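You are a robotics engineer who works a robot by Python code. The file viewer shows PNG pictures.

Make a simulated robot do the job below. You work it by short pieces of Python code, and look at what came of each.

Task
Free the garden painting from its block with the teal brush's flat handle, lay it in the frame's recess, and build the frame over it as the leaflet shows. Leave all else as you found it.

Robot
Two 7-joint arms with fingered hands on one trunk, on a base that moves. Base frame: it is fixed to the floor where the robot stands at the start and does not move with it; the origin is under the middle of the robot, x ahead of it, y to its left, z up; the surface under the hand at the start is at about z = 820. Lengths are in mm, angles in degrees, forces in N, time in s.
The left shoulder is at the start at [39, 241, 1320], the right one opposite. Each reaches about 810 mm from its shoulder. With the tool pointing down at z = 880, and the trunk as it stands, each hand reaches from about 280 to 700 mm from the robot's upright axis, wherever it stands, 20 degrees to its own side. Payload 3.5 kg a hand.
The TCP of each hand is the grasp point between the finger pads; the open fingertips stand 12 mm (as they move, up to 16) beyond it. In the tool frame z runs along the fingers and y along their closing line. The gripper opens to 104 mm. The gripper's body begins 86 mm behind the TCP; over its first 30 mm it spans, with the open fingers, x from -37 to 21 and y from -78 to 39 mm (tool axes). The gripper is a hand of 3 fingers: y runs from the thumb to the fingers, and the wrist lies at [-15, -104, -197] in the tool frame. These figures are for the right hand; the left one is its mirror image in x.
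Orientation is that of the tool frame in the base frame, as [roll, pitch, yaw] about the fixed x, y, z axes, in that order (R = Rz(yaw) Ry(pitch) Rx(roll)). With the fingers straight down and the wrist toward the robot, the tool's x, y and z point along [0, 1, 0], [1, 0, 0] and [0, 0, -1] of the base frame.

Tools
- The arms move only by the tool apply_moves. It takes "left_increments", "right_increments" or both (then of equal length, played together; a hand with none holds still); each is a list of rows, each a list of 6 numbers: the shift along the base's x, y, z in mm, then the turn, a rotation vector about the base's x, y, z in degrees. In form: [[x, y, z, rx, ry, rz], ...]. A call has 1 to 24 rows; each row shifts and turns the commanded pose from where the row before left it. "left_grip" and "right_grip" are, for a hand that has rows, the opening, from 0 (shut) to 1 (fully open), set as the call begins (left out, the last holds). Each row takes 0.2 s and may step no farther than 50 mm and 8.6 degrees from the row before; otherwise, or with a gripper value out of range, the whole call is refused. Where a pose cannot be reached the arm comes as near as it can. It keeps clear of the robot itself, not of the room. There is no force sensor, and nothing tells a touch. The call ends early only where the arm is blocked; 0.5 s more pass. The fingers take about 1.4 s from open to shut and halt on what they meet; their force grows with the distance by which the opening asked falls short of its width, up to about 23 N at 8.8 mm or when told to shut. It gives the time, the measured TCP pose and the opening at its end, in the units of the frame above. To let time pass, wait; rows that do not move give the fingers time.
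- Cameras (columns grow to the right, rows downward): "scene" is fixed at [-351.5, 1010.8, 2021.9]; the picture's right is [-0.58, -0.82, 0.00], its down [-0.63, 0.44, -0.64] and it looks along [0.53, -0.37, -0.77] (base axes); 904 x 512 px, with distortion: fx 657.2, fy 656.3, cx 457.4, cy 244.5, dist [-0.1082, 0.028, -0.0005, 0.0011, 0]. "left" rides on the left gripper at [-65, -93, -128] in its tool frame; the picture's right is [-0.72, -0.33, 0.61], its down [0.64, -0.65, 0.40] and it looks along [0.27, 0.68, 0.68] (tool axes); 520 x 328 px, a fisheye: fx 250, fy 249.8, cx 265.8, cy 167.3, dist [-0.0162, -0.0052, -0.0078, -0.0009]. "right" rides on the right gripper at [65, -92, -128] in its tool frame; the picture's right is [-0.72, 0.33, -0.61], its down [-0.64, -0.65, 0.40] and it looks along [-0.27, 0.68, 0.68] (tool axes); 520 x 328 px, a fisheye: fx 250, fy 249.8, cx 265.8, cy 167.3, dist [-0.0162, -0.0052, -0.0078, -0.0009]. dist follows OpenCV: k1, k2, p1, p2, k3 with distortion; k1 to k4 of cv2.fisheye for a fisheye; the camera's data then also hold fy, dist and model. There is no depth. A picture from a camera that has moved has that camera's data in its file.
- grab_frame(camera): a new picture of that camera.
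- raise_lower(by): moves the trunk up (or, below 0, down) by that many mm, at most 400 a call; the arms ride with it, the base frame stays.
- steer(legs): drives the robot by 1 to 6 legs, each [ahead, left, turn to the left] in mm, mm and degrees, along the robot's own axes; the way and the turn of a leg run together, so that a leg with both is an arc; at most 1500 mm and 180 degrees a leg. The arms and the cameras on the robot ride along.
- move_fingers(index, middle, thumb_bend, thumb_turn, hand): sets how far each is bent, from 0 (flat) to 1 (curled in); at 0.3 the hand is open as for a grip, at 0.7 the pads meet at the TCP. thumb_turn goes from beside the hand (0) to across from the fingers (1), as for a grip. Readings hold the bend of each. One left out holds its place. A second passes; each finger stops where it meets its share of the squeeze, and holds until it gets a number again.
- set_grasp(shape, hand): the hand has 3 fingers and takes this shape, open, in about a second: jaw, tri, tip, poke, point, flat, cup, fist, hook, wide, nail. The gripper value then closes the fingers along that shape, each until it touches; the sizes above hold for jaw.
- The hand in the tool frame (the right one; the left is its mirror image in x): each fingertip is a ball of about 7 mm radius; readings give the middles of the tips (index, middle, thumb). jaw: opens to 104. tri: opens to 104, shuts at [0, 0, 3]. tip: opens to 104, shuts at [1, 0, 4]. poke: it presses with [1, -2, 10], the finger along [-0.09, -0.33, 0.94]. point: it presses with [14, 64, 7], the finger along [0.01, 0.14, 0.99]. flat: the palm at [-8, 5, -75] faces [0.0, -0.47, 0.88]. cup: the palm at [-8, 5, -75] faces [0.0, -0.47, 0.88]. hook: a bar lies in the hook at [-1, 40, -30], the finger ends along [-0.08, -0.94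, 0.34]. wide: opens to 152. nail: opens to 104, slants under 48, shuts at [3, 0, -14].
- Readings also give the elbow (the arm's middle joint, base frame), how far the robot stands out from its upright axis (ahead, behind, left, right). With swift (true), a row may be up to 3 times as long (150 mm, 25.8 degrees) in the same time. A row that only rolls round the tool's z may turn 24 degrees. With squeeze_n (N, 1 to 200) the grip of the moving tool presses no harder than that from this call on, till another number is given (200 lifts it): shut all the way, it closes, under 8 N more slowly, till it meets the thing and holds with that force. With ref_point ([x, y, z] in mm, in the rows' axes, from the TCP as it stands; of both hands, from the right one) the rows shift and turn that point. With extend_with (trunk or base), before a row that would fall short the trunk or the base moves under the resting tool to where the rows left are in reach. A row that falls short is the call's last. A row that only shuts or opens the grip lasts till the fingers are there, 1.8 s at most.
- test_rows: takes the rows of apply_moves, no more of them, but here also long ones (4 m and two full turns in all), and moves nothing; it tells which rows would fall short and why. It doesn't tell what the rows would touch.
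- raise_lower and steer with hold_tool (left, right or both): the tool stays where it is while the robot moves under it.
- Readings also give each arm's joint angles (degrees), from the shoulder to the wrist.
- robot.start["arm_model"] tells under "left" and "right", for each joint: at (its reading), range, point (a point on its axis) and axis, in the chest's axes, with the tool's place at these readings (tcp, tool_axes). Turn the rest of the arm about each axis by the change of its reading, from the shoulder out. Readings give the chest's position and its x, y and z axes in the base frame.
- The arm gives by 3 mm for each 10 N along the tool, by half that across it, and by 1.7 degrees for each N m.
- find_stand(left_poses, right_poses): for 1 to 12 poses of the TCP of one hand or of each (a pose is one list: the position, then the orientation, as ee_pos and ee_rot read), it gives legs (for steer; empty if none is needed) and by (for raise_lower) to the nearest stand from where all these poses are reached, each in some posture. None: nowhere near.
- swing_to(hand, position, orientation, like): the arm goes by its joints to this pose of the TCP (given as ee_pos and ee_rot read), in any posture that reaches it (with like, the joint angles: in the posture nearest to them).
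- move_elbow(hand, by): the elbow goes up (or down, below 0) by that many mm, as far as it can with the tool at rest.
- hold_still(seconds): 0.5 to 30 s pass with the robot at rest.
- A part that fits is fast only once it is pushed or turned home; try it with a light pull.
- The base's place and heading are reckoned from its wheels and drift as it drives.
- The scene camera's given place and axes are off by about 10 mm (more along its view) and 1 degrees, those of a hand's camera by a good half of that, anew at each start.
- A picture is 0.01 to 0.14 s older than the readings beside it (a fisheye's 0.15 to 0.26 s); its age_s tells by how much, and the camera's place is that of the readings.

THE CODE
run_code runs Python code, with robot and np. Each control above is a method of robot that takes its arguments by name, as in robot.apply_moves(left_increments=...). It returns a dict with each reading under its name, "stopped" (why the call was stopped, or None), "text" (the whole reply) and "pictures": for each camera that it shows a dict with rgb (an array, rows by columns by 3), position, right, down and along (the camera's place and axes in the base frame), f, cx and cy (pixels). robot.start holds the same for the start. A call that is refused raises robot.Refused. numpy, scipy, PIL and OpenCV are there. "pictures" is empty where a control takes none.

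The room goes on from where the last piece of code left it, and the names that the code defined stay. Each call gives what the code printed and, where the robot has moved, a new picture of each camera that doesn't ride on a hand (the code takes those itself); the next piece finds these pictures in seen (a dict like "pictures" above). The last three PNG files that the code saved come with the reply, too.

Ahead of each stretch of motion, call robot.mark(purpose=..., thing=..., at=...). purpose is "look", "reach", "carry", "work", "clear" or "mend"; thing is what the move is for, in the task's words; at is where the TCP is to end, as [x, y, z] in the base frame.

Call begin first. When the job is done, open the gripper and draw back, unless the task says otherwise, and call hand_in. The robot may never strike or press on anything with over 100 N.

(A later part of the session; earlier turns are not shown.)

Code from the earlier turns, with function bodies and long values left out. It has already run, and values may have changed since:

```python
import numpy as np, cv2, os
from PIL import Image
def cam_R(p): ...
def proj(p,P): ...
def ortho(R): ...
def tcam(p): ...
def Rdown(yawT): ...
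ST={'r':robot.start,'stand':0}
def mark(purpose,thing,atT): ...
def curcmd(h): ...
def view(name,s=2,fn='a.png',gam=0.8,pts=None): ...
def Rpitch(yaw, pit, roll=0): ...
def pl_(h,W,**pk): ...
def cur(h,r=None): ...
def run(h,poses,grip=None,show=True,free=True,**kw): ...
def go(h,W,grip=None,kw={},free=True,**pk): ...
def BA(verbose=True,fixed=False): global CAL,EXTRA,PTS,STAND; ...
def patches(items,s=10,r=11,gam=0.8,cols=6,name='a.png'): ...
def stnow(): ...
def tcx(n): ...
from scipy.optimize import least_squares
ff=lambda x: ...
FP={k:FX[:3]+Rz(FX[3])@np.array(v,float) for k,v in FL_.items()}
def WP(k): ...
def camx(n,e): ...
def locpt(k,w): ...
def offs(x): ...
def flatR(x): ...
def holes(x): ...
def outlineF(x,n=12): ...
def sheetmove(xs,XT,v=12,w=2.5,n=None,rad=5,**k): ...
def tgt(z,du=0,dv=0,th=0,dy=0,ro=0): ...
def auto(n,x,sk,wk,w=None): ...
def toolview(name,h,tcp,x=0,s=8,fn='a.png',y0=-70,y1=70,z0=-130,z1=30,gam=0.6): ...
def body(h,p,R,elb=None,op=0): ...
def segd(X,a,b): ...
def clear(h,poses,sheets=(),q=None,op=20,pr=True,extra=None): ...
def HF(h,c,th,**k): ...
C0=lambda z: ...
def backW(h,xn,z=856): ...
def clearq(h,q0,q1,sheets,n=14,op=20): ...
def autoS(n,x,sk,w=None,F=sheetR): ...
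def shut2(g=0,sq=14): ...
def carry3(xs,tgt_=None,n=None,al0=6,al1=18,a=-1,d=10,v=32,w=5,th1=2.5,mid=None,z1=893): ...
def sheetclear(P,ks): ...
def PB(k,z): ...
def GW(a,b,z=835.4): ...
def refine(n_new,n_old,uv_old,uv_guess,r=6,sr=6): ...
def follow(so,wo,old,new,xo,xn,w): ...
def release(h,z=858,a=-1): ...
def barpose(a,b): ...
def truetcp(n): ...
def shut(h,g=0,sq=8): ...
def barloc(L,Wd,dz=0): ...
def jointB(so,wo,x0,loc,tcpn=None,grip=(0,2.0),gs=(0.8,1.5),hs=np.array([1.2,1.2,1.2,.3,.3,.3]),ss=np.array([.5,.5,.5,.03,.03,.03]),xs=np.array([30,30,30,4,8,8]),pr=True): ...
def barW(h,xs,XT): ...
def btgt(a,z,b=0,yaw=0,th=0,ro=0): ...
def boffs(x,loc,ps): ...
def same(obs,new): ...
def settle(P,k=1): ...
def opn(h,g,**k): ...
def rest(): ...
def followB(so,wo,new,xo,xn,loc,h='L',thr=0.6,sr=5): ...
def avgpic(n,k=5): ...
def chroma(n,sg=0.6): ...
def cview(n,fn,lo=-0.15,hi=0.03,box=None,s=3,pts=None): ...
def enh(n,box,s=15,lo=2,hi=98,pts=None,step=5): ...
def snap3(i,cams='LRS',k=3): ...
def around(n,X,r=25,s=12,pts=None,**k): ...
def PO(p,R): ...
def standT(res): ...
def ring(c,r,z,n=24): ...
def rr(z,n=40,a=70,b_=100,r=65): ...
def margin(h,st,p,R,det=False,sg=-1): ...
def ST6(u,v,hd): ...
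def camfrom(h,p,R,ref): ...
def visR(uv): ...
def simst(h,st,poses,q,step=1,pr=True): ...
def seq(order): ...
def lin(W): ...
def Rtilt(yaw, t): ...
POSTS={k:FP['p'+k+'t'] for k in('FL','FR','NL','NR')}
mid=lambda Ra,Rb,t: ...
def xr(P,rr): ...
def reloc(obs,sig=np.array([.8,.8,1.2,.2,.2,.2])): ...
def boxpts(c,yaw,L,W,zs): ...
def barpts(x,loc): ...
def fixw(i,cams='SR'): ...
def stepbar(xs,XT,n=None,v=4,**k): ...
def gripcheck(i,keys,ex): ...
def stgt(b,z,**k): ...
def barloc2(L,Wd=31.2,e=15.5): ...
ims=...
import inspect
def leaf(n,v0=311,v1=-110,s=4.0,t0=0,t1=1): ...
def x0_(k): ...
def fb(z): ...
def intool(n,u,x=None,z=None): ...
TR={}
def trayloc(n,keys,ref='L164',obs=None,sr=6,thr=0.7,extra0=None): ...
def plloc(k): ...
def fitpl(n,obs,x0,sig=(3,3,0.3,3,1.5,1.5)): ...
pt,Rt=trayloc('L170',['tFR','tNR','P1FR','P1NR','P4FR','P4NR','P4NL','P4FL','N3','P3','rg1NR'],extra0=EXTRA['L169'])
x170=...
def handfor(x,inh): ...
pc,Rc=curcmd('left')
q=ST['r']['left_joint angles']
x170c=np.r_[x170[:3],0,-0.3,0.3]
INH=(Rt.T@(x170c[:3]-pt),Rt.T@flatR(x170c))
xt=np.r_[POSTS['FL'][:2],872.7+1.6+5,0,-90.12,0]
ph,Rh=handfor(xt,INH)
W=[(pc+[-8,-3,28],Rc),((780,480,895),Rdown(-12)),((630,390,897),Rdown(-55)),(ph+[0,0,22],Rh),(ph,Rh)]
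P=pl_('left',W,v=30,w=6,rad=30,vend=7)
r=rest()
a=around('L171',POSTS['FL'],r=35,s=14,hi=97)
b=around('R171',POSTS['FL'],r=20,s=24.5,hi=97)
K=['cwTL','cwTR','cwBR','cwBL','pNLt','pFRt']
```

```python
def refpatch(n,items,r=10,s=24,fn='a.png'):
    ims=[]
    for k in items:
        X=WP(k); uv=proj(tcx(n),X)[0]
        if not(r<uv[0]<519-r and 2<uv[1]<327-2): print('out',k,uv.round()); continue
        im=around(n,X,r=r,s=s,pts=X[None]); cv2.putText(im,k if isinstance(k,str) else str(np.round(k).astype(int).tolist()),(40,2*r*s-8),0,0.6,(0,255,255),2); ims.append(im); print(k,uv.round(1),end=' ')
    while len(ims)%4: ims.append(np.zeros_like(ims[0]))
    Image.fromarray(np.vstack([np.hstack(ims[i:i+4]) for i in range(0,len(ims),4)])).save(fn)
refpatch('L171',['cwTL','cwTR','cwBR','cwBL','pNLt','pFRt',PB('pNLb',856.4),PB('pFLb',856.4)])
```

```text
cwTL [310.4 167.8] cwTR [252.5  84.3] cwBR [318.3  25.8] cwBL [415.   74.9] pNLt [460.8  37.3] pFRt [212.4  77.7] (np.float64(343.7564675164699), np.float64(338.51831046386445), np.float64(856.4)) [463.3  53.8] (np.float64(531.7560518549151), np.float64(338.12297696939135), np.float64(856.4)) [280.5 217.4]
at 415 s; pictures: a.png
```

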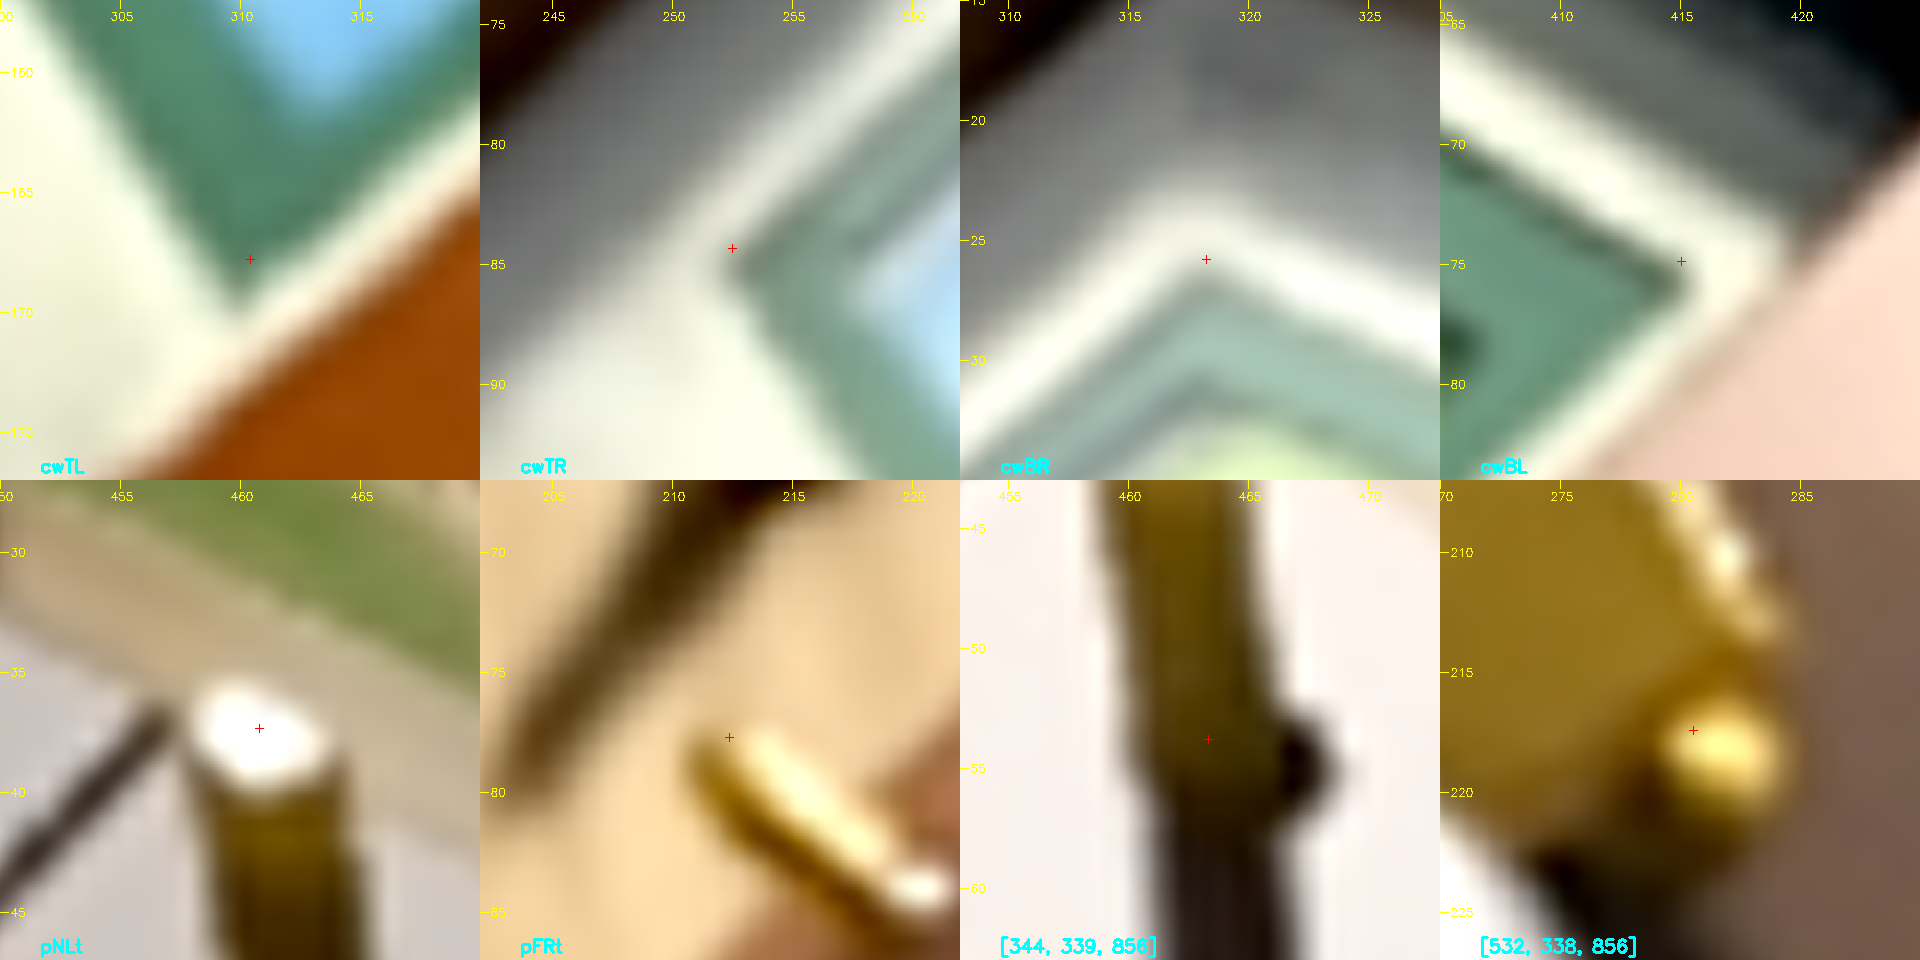

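```python
def jointP(so,wo,x0,tcpn,inh,gs=0.5,loc=None,xs=np.array([30,30,30,2,3,2]),hs=np.array([1.2,1.2,1.2,.3,.3,.3]),pr=True):
    loc=loc or plloc
    N=sorted({o[0] for o in so+wo}); x0=np.array(x0,float)
    c0=tcam(tcpn); R0=ortho(cam_R(c0)); p0,Rt=cur('left'); pc=R0@(p0-c0['position']); Rc=R0@Rt
    def tcp(C):
        R1=ortho(cam_R(C[tcpn])); return C[tcpn]['position']+R1.T@pc,R1.T@Rc
    def f(z):
        x=z[:6]; C={n:camx(n,z[6+6*i:12+6*i]) for i,n in enumerate(N)}; Rm=flatR(x)
        r=[(proj(C[o[0]],x[:3]+Rm@loc(o[1]))[0]-o[2])/(o[3] if len(o)>3 else 0.4) for o in so]+[(proj(C[o[0]],WP(o[1]))[0]-o[2])/(o[3] if len(o)>3 else 0.4) for o in wo]
        p,R=tcp(C); g=(R.T@(x[:3]-p)-inh)/gs
        return np.r_[np.concatenate(r),(x-x0)/xs,g,np.concatenate([z[6+6*i:12+6*i]/hs for i,n in enumerate(N)])]
    s=least_squares(f,np.r_[x0,np.zeros(6*len(N))],loss='soft_l1',f_scale=1.5); sd=np.sqrt(np.diag(np.linalg.inv(s.jac.T@s.jac)))
    for i,n in enumerate(N): EXTRA[n]=s.x[6+6*i:12+6*i]
    if pr:
        print('x',s.x[:6].round(2),'sd',sd[:6].round(2)); print({n:EXTRA[n].round(2).tolist() for n in N})
        print([(o[0],o[1] if isinstance(o[1],str) else np.round(o[1]).tolist(),np.round(e*(o[3] if len(o)>3 else 0.4),1).tolist()) for o,e in zip(so+wo,s.fun[:2*len(so+wo)].reshape(-1,2)) if np.abs(e).max()>1.5])
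        p,R=tcp({tcpn:tcx(tcpn)}); print('in tool',(R.T@(s.x[:3]-p)).round(2),'true tcp',p.round(1),'cmd',curcmd('left')[0].round(1))
    return s.x[:6]
so=[('L171','hm',(258.4,208.6)),('L171','FRm',(268.3,181.0)),('L171','NR',(284.3,213.2)),('L171','FL',(237.3,204.7)),
    ('R171','hm',(53.8,193.5),0.4),('R171','FRm',(58.8,193),0.8),('R171','NR',(50.7,205),0.7),('R171','NL',(49.1,193.8),0.7)]
wl=[('L171','cwTL',(309.9,170.2)),('L171','cwTR',(252,85.2)),('L171','cwBR',(318.2,26.3)),('L171','cwBL',(415.7,75.9)),('L171','pNLt',(460.7,37.6)),('L171','pFRt',(212.2,78.3)),('L171',PB('pFLb',856.4),(280.4,219.4),0.6)]
x171=jointP(so,wl+fixw(171,'R'),xt,'L171',INH[0]); print(x171[:3]-POSTS['FL'])
x=jointP(so[:4],wl,xt,'L171',INH[0],pr=False); print('L only',x[:3]-POSTS['FL'])
x171=jointP(so,wl+fixw(171,'R'),xt,'L171',INH[0],gs=3); print(x171[:3]-POSTS['FL'])
x171=jointP(so,wl+fixw(171,'R'),xt,'L171',INH[0],pr=False)
```

```text
x [531.41 337.55 880.59   2.2  -89.83   4.33] sd [0.4  0.42 0.53 1.22 0.62 1.3 ]
{'L171': [0.78, -1.33, 0.12, 0.01, 0.13, -0.11], 'R171': [0.05, -0.15, -0.29, 0.01, -0.04, 0.03]}
[('L171', 'hm', [0.9, 0.1]), ('R171', 'NR', [0.2, -1.1]), ('L171', 'cwTL', [0.2, -0.9]), ('L171', 'cwBL', [-0.7, -0.1])]
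in tool [-2.69  0.52 -7.87] true tcp [534.1 337.9 872.7] cmd [533.8 338.9 872. ]
[-0.34412403 -0.56813883  7.88990338]
L only [ 0.08010147 -1.39567298  6.81716975]
x [530.76 338.38 881.58   1.62 -89.86   3.87] sd [0.43 0.47 0.56 1.08 0.58 1.16]
{'L171': [0.71, -0.93, 0.86, -0.11, 0.08, -0.05], 'R171': [0.42, -0.23, -0.35, 0.03, 0.04, 0.03]}
[('L171', 'hm', [0.8, 0.2]), ('L171', 'cwTL', [0.2, -0.8]), ('L171', 'pNLt', [0.6, 0.3])]
in tool [-3.53 -0.74 -9.52] true tcp [534.2 337.4 872.1] cmd [533.8 338.9 872. ]
[-0.99917166  0.2595879   8.88268781]
at 415 s; pictures: none, as the robot has not moved
```

```python
pc,Rc=curcmd('left')
r=go('left',[(pc+[0.55,0.3,-5.0],Rc)],n=2,free=False); r=rest()
snap3(172,'LR',k=6); EXTRA['R172']=EXTRA['R171']; EXTRA['L172']=EXTRA['L171']
def look2(i,P,rl=30,rr=14,fn='b.png',pts=None,hi=97):
    a=around('L%d'%i,P,r=rl,s=990/(2*rl),hi=hi,pts=pts); b=around('R%d'%i,P,r=rr,s=990/(2*rr),hi=hi,pts=pts); h=min(a.shape[0],b.shape[0]); Image.fromarray(np.hstack([a[:h],b[:h]])).save(fn)
look2(172,POSTS['FL'],pts=POSTS['FL'][None])
```

```text
left t 415.4 [534.8 339.1 868. ] z [-0.006 -0.026 -1.   ] y [ 0.004 -1.     0.026] w 22.2 elb [ 596.  726. 1072.] q [24, 56, -36, 115, 43, -54, 19]
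   err [ 0.5 -0.2  1. ] [-0.09 -0.04 -0.03]
at 416 s; pictures: scene, b.png
```

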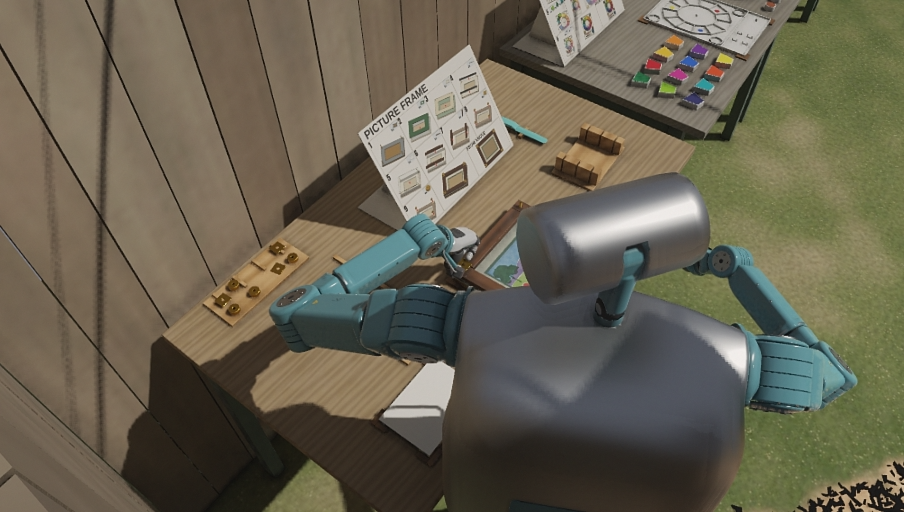

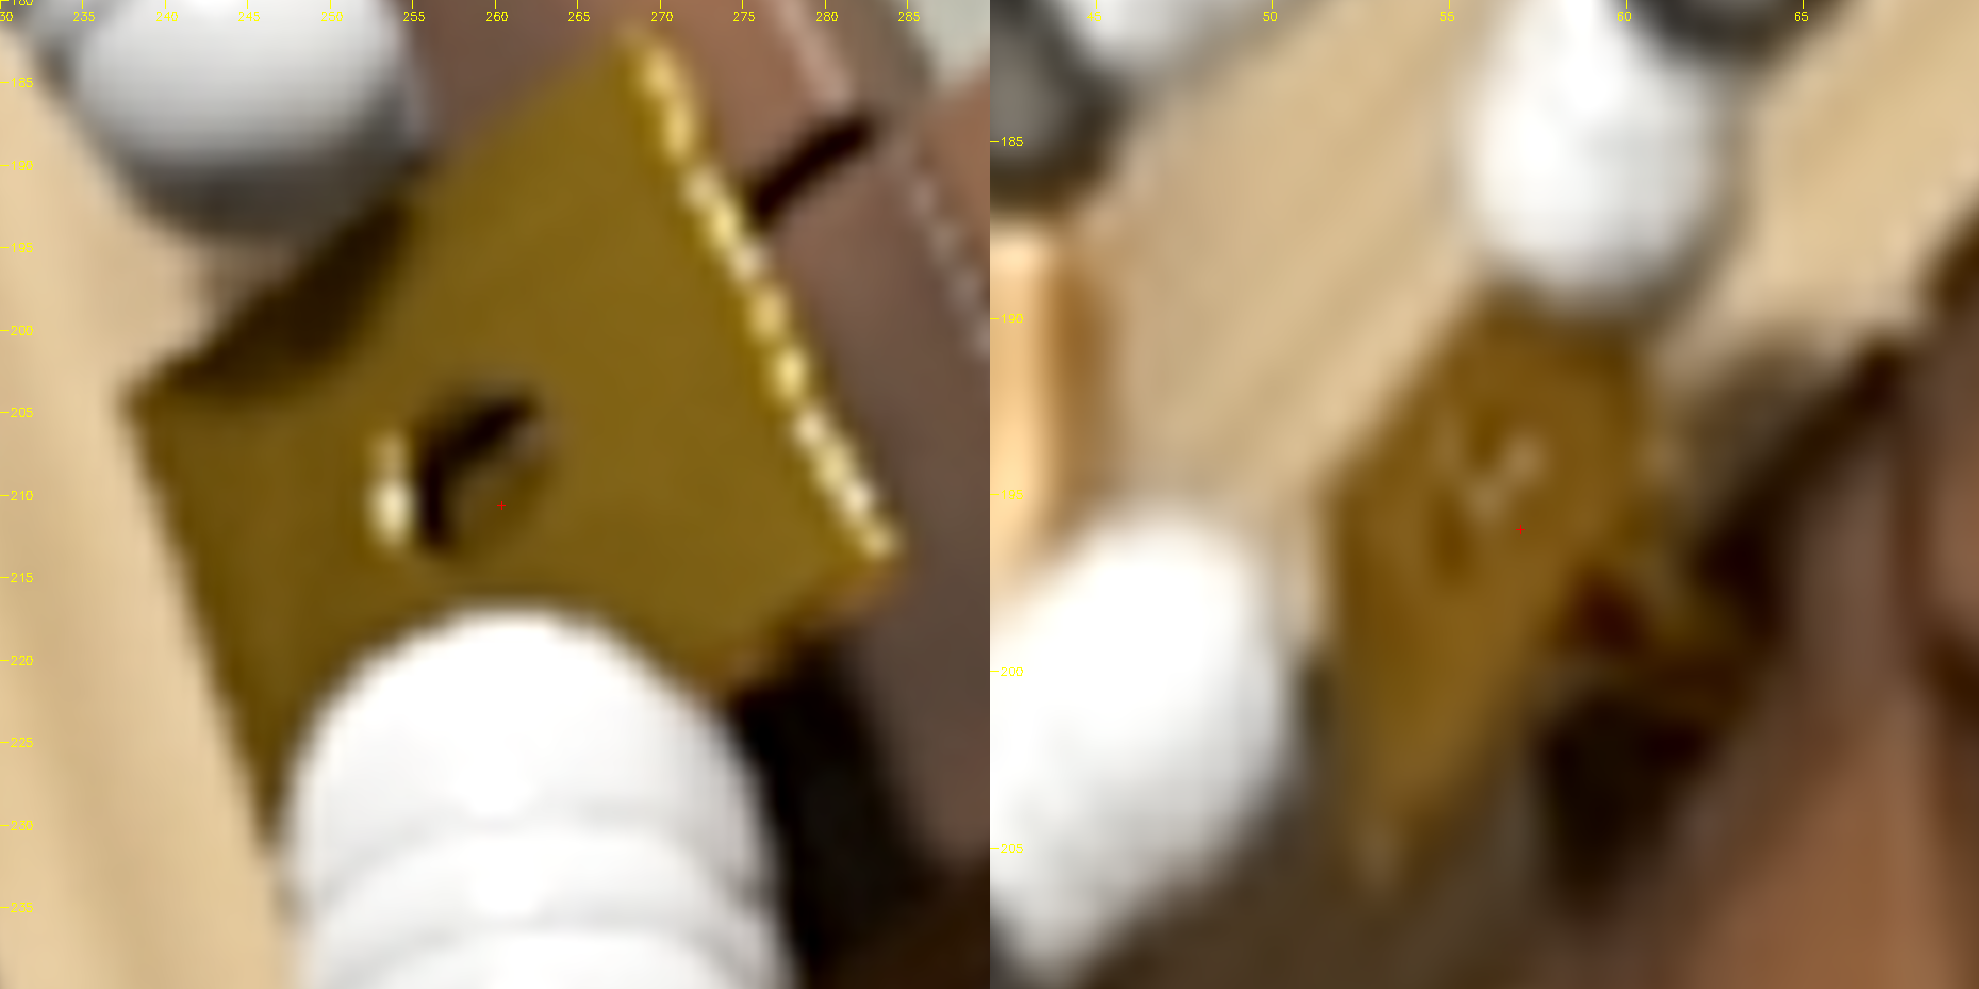

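```python
xn=x171+np.r_[-0.3,0.4,-4.4,0,0,0]
so2,wl2=followB(so,wl[:6],'172',x171,xn,plloc); print(so2)
x172=jointP(so2,wl2+[('L172','pFLt',(260.8,211.0),0.6)]+fixw(172,'R'),xn,'L172',INH[0]); print(x172[:3]-POSTS['FL'])
x=jointP(so2,wl2+[('L172','pFLt',(260.8,211.0),0.6)]+fixw(172,'R'),xn,'L172',INH[0],gs=3,pr=False); print(x[:3]-POSTS['FL'])
x=jointP(so2[:4],wl2+[('L172','pFLt',(260.8,211.0),0.6)],xn,'L172',INH[0],pr=False); print(x[:3]-POSTS['FL'])
```

```text
[('L172', 'hm', (258.4, 208.6)), ('L172', 'FRm', (268.3, 180.5)), ('L172', 'NR', (284.3, 212.95)), ('L172', 'FL', (237.05, 204.7)), ('R172', 'hm', (55.98, 195.18), 0.4), ('R172', 'FRm', (61.29, 193.49), 0.8), ('R172', 'NR', (52.94, 206.16), 0.7), ('R172', 'NL', (50.98, 195.68), 0.7)]
x [531.02 337.65 875.63   2.52 -89.44   5.06] sd [0.37 0.39 0.48 1.16 0.63 1.2 ]
{'L172': [0.75, -1.33, 0.4, 0.0, 0.22, -0.05], 'R172': [0.12, -0.2, -0.35, 0.01, -0.03, 0.05]}
[('L172', 'hm', [0.7, -0.0]), ('L172', 'FRm', [-0.5, 0.9])]
in tool [-2.98  0.45 -7.31] true tcp [534.  337.9 868.3] cmd [534.3 339.2 867. ]
[-0.73788648 -0.47099165  2.92602564]
[-1.21516692  0.09847871  3.60208948]
[-0.52470132 -0.93919887  2.23097002]
at 416 s; pictures: none, as the robot has not moved
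```

```python
pc,Rc=curcmd('left'); d=np.array([0.85,0.45,0]); e0=cur('left')[0]-pc
r=run('left',[(pc+d+[0,0,z],Rc) for z in (-0.3,-1.0,-2.5,-4.5,-7)],free=False); r=rest(); print(r['left_fingertips'],r['left_grip_width'],(cur('left')[0]-curcmd('left')[0]-e0).round(2))
snap3(173,'LR',k=6); EXTRA['R173']=EXTRA['R172']; EXTRA['L173']=EXTRA['L172']
look2(173,POSTS['FL'],pts=POSTS['FL'][None])
```

```text
left t 417.2 [535.7 340.5 859.5] z [-0.006 -0.026 -1.   ] y [ 0.004 -1.     0.026] w 22.2 elb [ 598.  726. 1072.] q [23, 56, -37, 114, 43, -53, 18]
   err [ 0.5  0.8 -0.5] [-0.1  -0.03 -0.05]
[[-2.8, 18.1, -13.1], [9.6, -3.4, -56.9], [-1.6, -19.7, -14.6]] 22.2 [ 0.    1.03 -1.46]
at 418 s; pictures: scene, b.png
```

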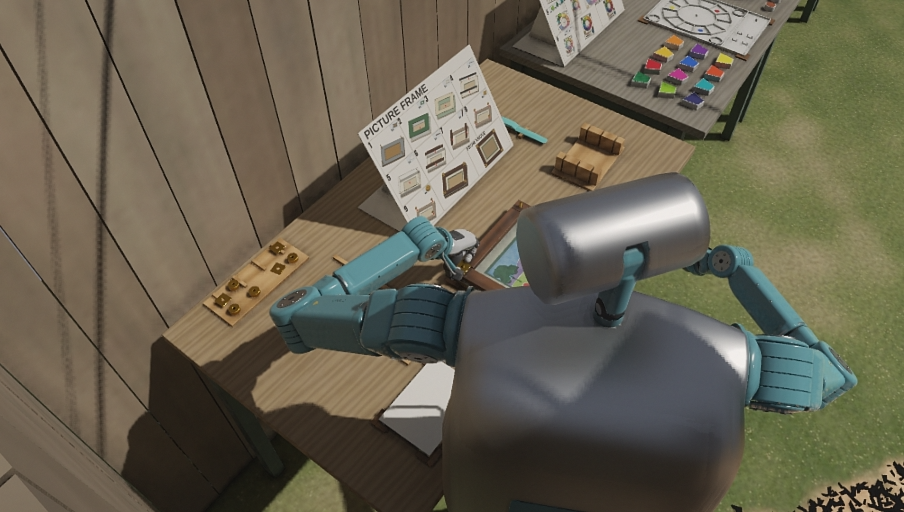

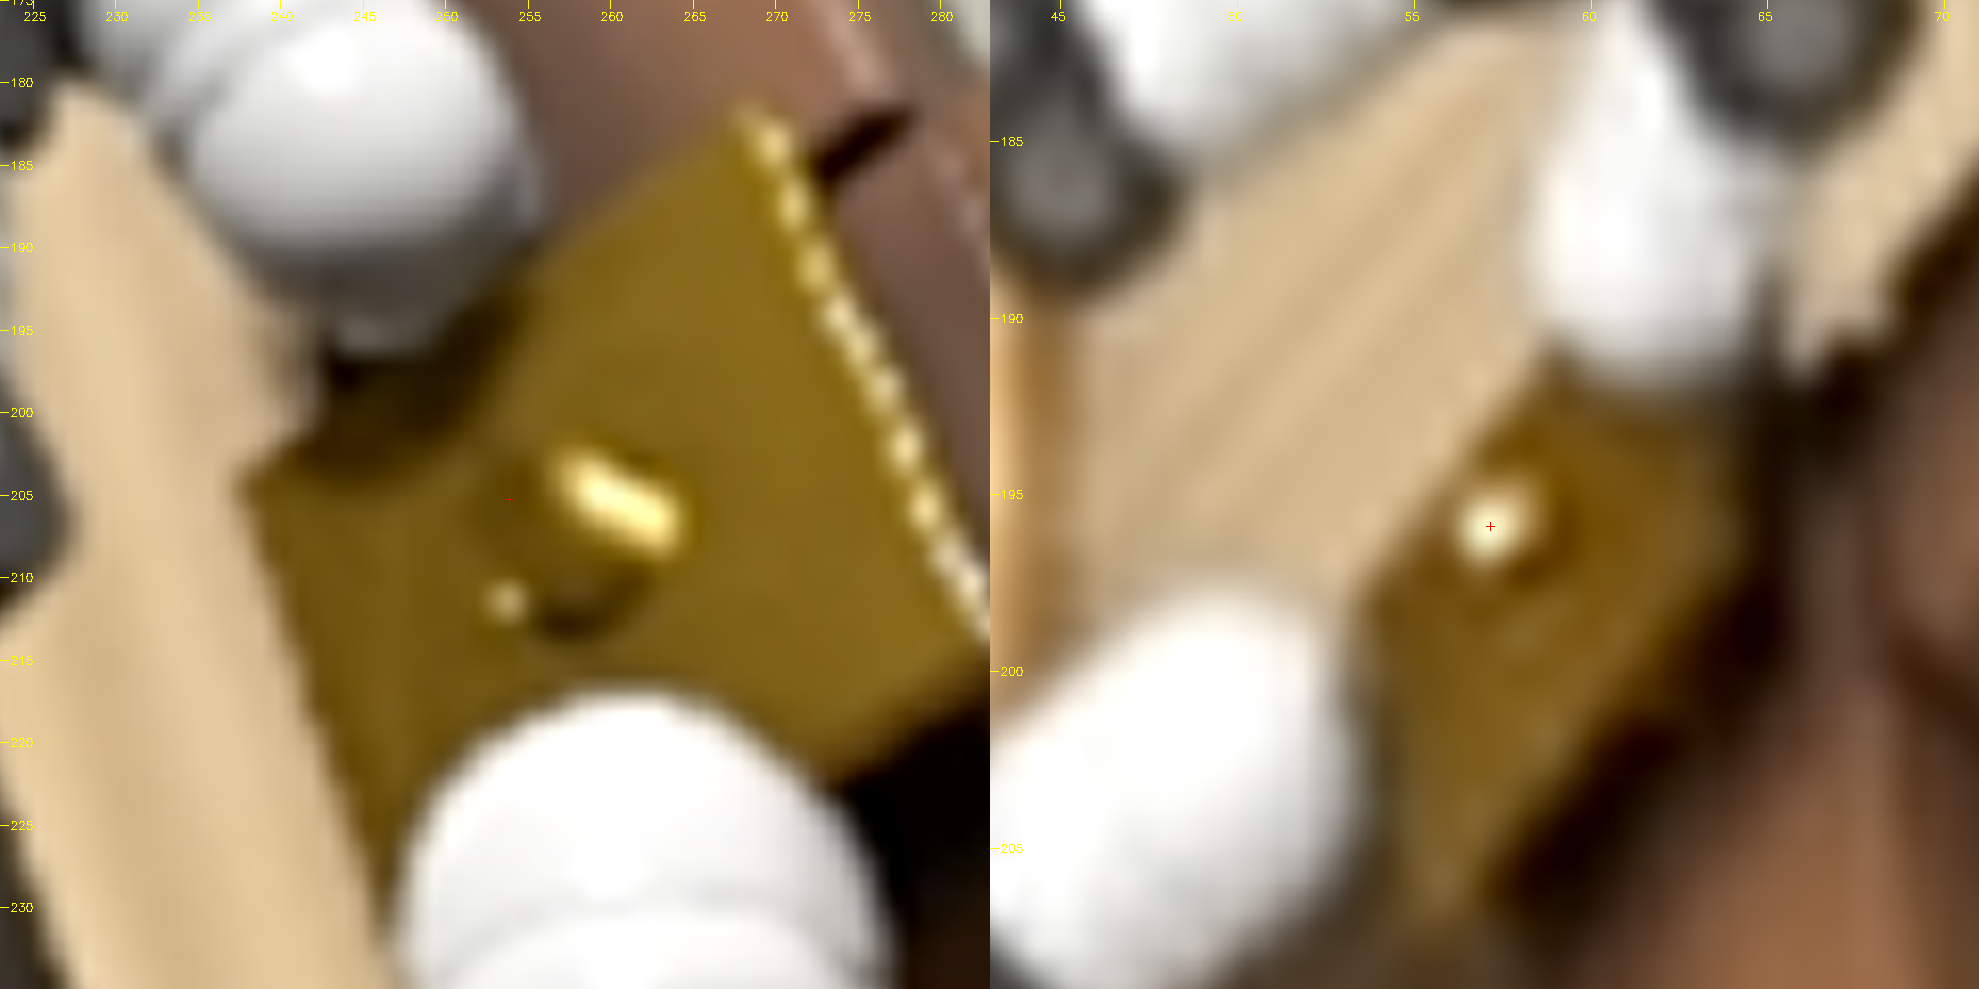

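```python
pc,Rc=curcmd('left')
r=run('left',[(pc+[0,-0.2,z],Rc) for z in (-3.5,-7,-9.2)],free=False); print((cur('left')[0]-curcmd('left')[0]-e0).round(2))
mark('clear','corner plate',tuple(pc+[0,0,30]))
r=opn('left',0.30); r=rest()
snap3(174,'LR',k=6); EXTRA['R174']=EXTRA['R172']; EXTRA['L174']=EXTRA['L172']
look2(174,POSTS['FL']-[0,0,12],rl=40,rr=18)
```

```text
left t 418.6 [535.1 340.  852.2] z [-0.007 -0.027 -1.   ] y [ 0.004 -1.     0.027] w 21.9 elb [ 594.  726. 1066.] q [22, 55, -37, 112, 42, -52, 18]
   err [-0.1  0.5  1.3] [-0.17  0.01 -0.05]
[-0.53  0.76  0.33]
left t 419.8 [535.5 340.8 851.6] z [-0.005 -0.025 -1.   ] y [ 0.004 -1.     0.025] w 30.8 elb [ 594.  726. 1066.] q [22, 55, -37, 112, 42, -52, 18]
  tips [[-1.7, 22.6, -14.1], [8.9, -4.5, -48.9], [-1.9, -23.6, -15.0]]
at 420 s; pictures: scene, b.png
```

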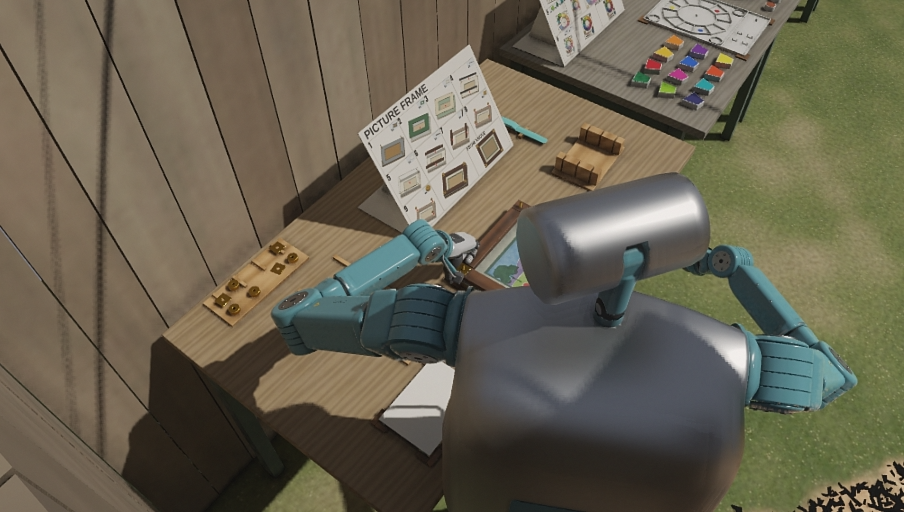

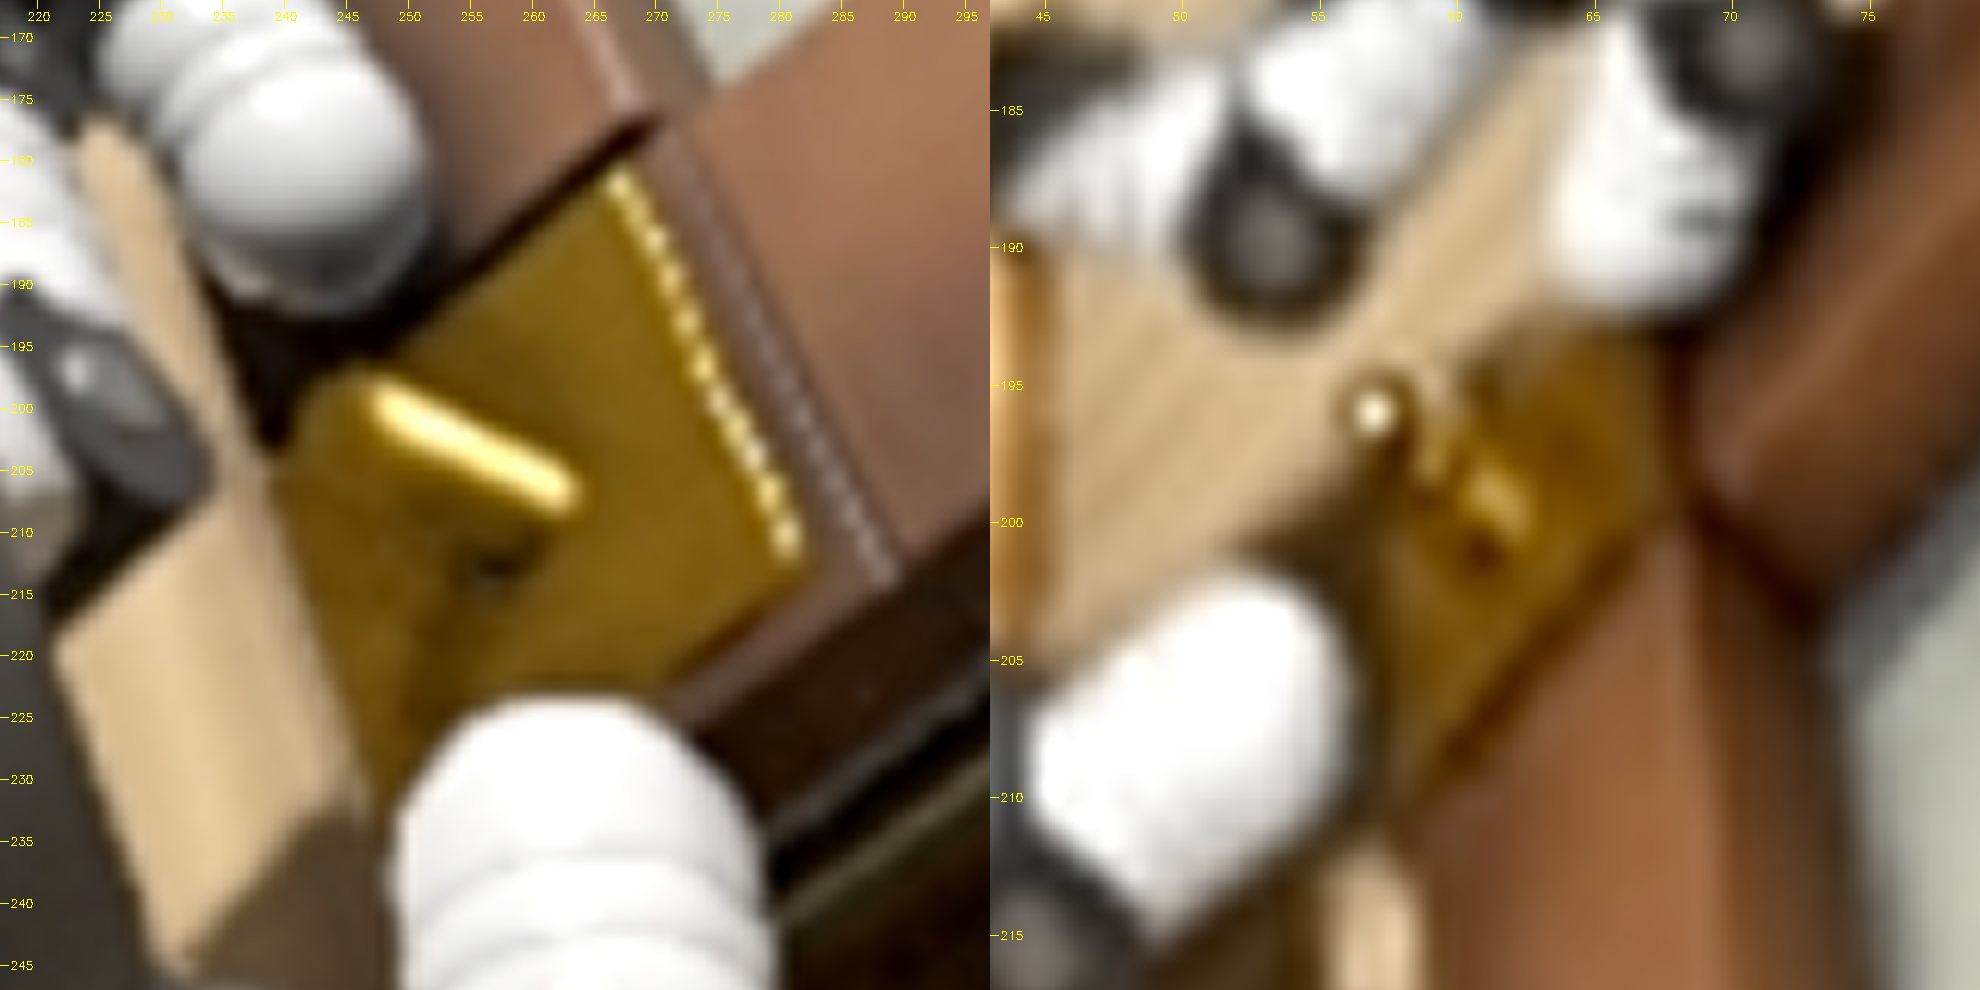

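```python
TOFF=np.array([-1.6,-1.9,0.8])
def overplate(c,yaw,zs,dz):
    R=Rpitch(yaw,1.5); p=np.array([c[0],c[1],zs+1.6])-R@np.array([-2.0,0.3,-7.4]); return p+[0,0,dz],R
pg,Rg=overplate((890.7,568.8),14.1,828.6,0); print(pg)
pc,Rc=curcmd('left'); q=ST['r']['left_joint angles']
W=[(pc+[0,0,40],Rc),((630,390,897),Rdown(-52)),((770,480,890),Rdown(-5)),(pg-TOFF+[0,0,42],Rg),(pg-TOFF+[0,0,6],Rg)]
P=pl_('left',W,rad=22,vend=8); print(len(P)); qq,m=simst('left',stnow(),P,q,step=3); print(m)
if m[0]>8 and m[1]>25:
    mark('reach','corner plate',tuple(pg))
    r=run('left',P); r=rest(); print(r['left_fingertips'],r['left_grip_width'])
    snap3(175,'L',k=6); view('L175',s=3,fn='a.png'); Image.fromarray(enh('L175',(222,165,302,255),s=20,lo=1,hi=95)).save('b.png')
```

```text
[890.10978142 570.71387509 822.79468271]
21
   [535. 339. 872.] [24, 56, -36, 115, 44, -55, 19] sw 68 td 270 e 0.0 elb [ 600.  724. 1075.] wr [ 551.  449. 1066.]
   [582. 365. 894.] [19, 61, -29, 120, 37, -62, 38] sw 70 td 276 e 0.0 elb [ 606.  747. 1091.] wr [ 563.  471. 1090.]
   [640. 397. 896.] [13, 63, -23, 119, 30, -69, 57] sw 72 td 288 e 0.0 elb [ 607.  764. 1100.] wr [ 583.  485. 1094.]
   [706. 439. 893.] [8, 65, -16, 114, 28, -75, 71] sw 74 td 312 e 0.0 elb [ 607.  778. 1110.] wr [ 619.  499. 1091.]
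   [772. 482. 889.] [8, 65, -12, 104, 27, -81, 81] sw 72 td 335 e 0.0 elb [ 607.  777. 1109.] wr [ 669.  506. 1086.]
   [867. 554. 869.] [7, 66, -8, 85, 28, -73, 81] sw 74 td 349 e 0.0 elb [ 609.  781. 1115.] wr [ 758.  549. 1064.]
   [892. 573. 840.] [11, 62, -10, 74, 25, -69, 80] sw 72 td 340 e 0.0 elb [ 605.  768. 1099.] wr [ 782.  561. 1034.]
   [892. 573. 828.] [12, 61, -11, 72, 24, -67, 80] sw 71 td 336 e 0.0 elb [ 603.  764. 1093.] wr [ 782.  561. 1023.]
[ 24.  55.  72. 270.  -8.  -0.]
left t 425.0 [891.9 572.1 828.8] z [ 0.026  0.008 -1.   ] y [0.97  0.241 0.027] w 30.8 elb [ 604.  763. 1090.] q [12, 61, -11, 72, 24, -67, 80]
   err [ 0.4 -0.9  1.2] [ 0.15 -0.08 -0.22]
[[-1.7, 22.6, -14.1], [9.0, -4.0, -48.3], [-1.9, -23.6, -15.0]] 30.8
at 425 s; pictures: scene, a.png, b.png
```

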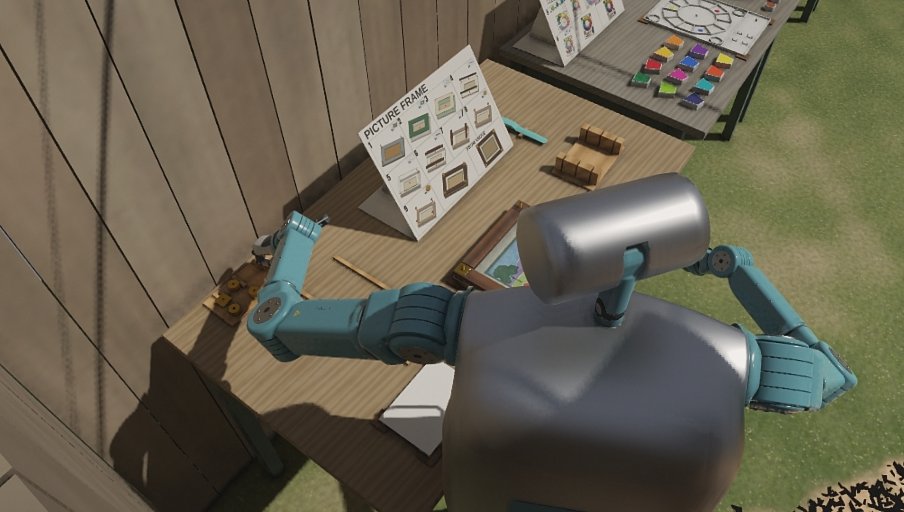

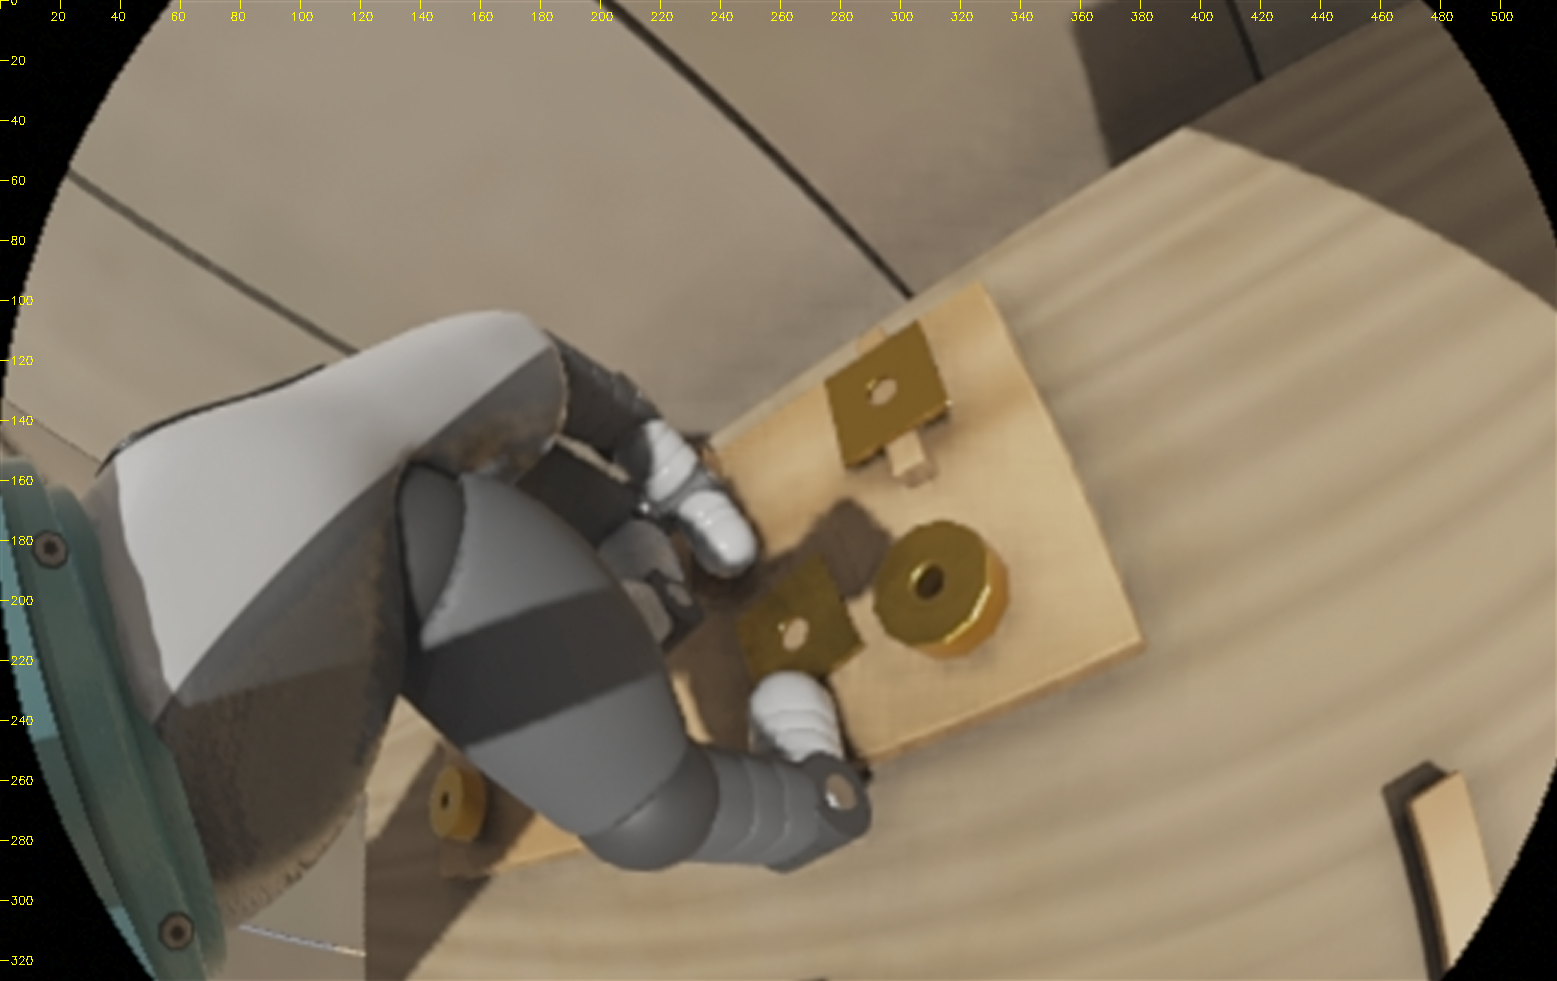

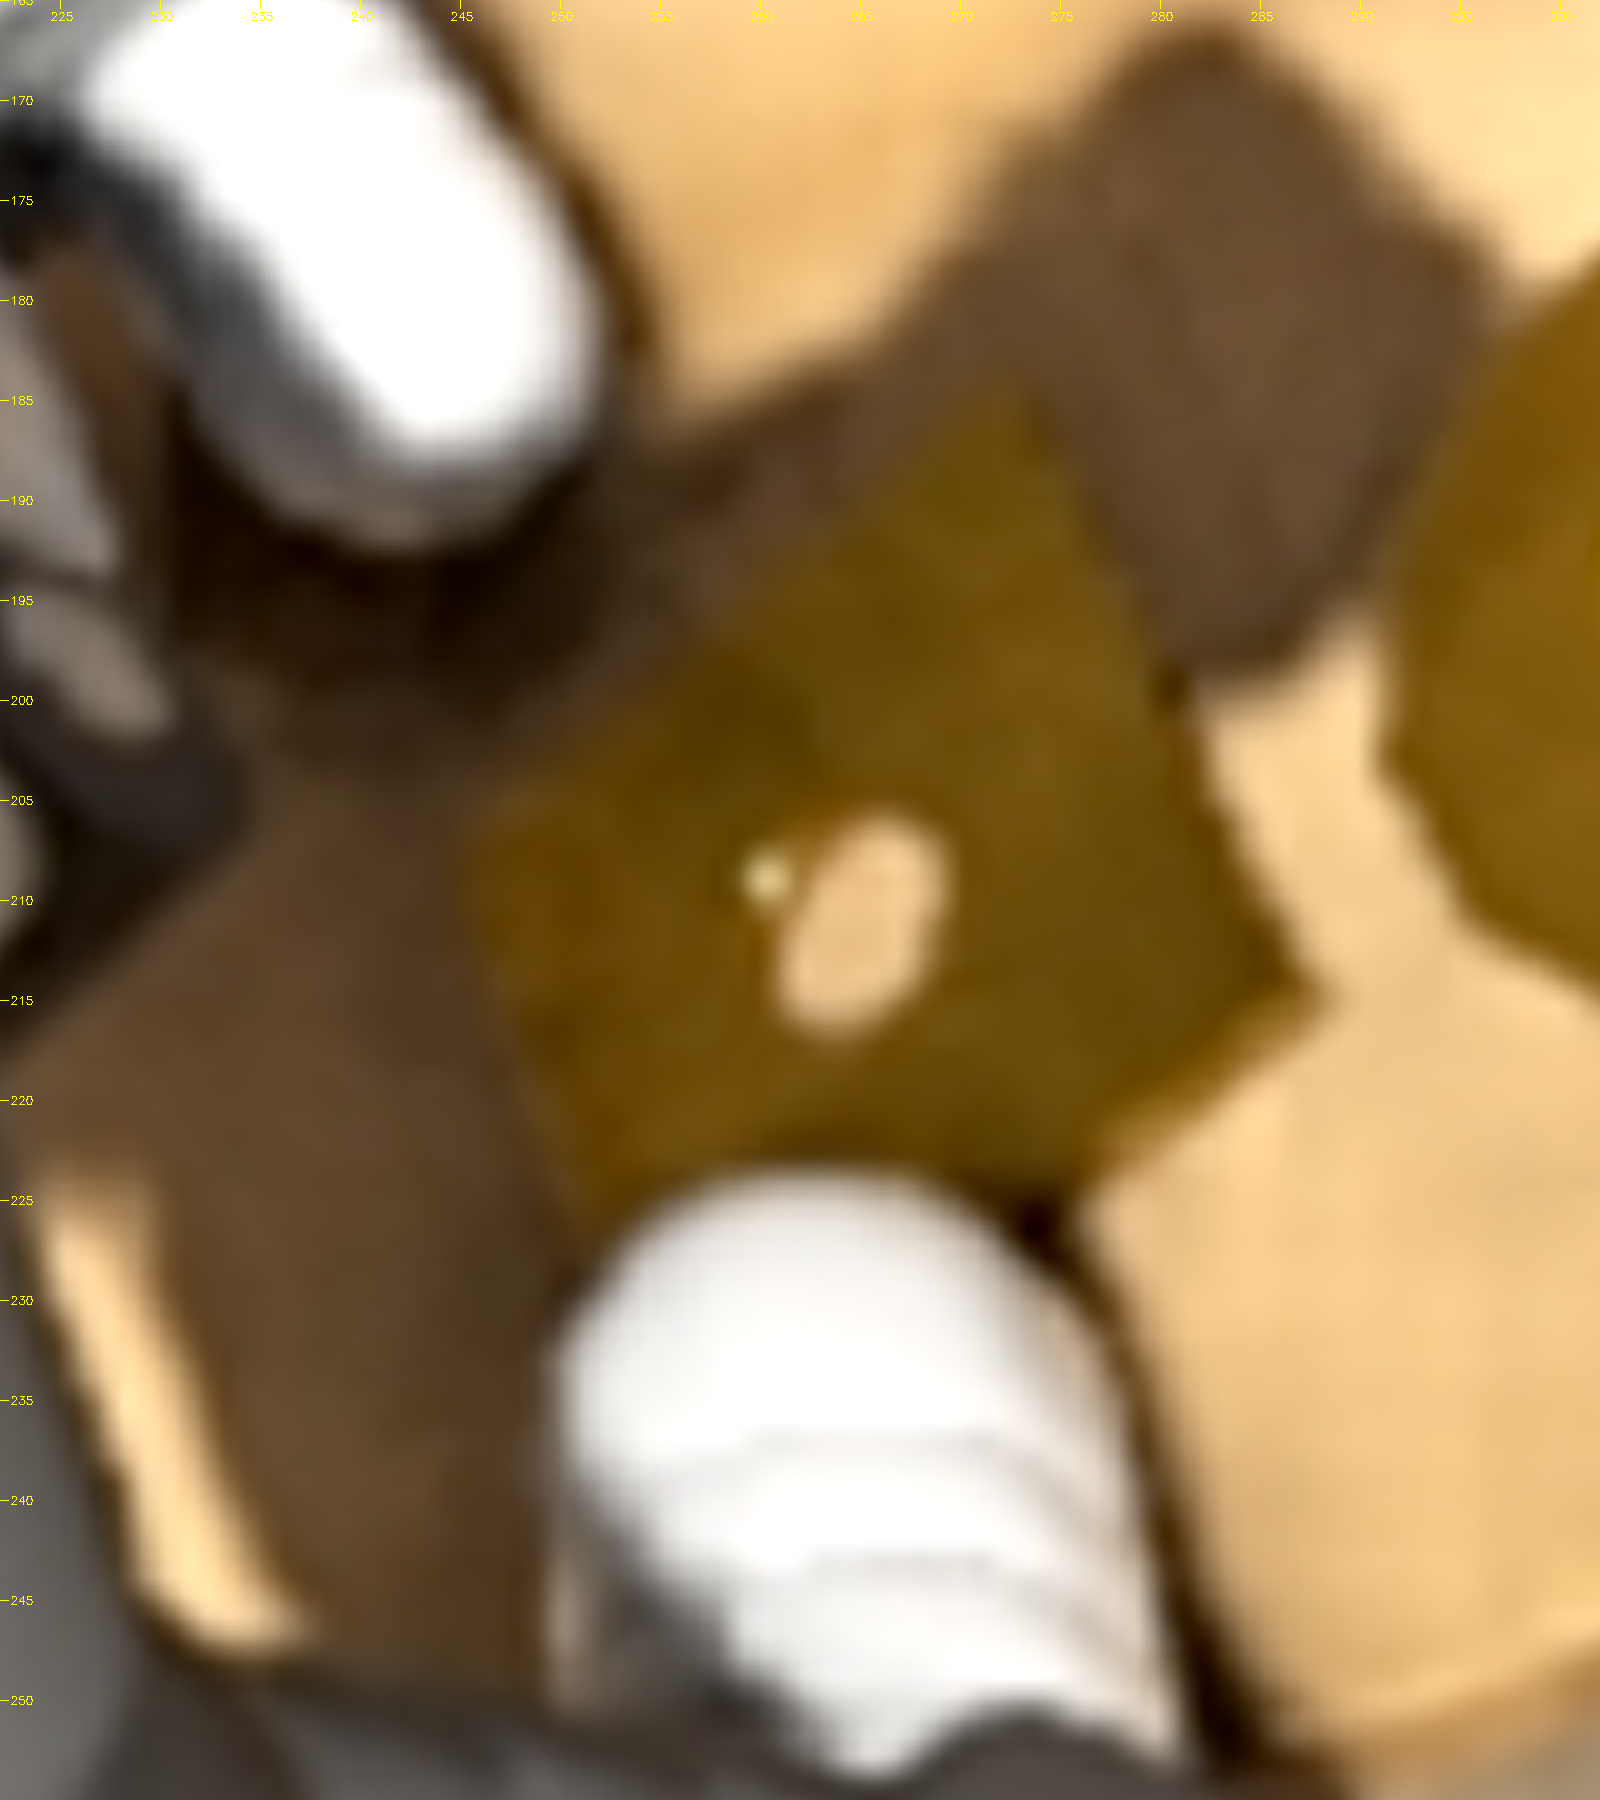

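```python
Image.fromarray(enh('L175',(265,85,390,230),s=12,lo=1,hi=99)).save('a.png')
EXTRA['L175']=EXTRA['L170']
for k in ['tFR','tNR','P1','P1FR','P1FL','P1NR','P1NL','P4','P4FR','P4NR','P4FL','N4']: print(k,proj(tcx('L175'),TR[k])[0].round(1),end=' ')
```

```text
tFR [326.1  93.8] tNR [379.3 214.2] P1 [293.9 130.7] P1FR [305.4 107.4] P1FL [273.9 128.2] P1NR [315.8 134.4] P1NL [280.3 156.4] P4 [263.7 211.8] P4FR [272.1 184.8] P4NR [286.9 215.5] P4FL [244.2 208.5] N4 [308.9 194.7]
at 425 s; pictures: a.png
```

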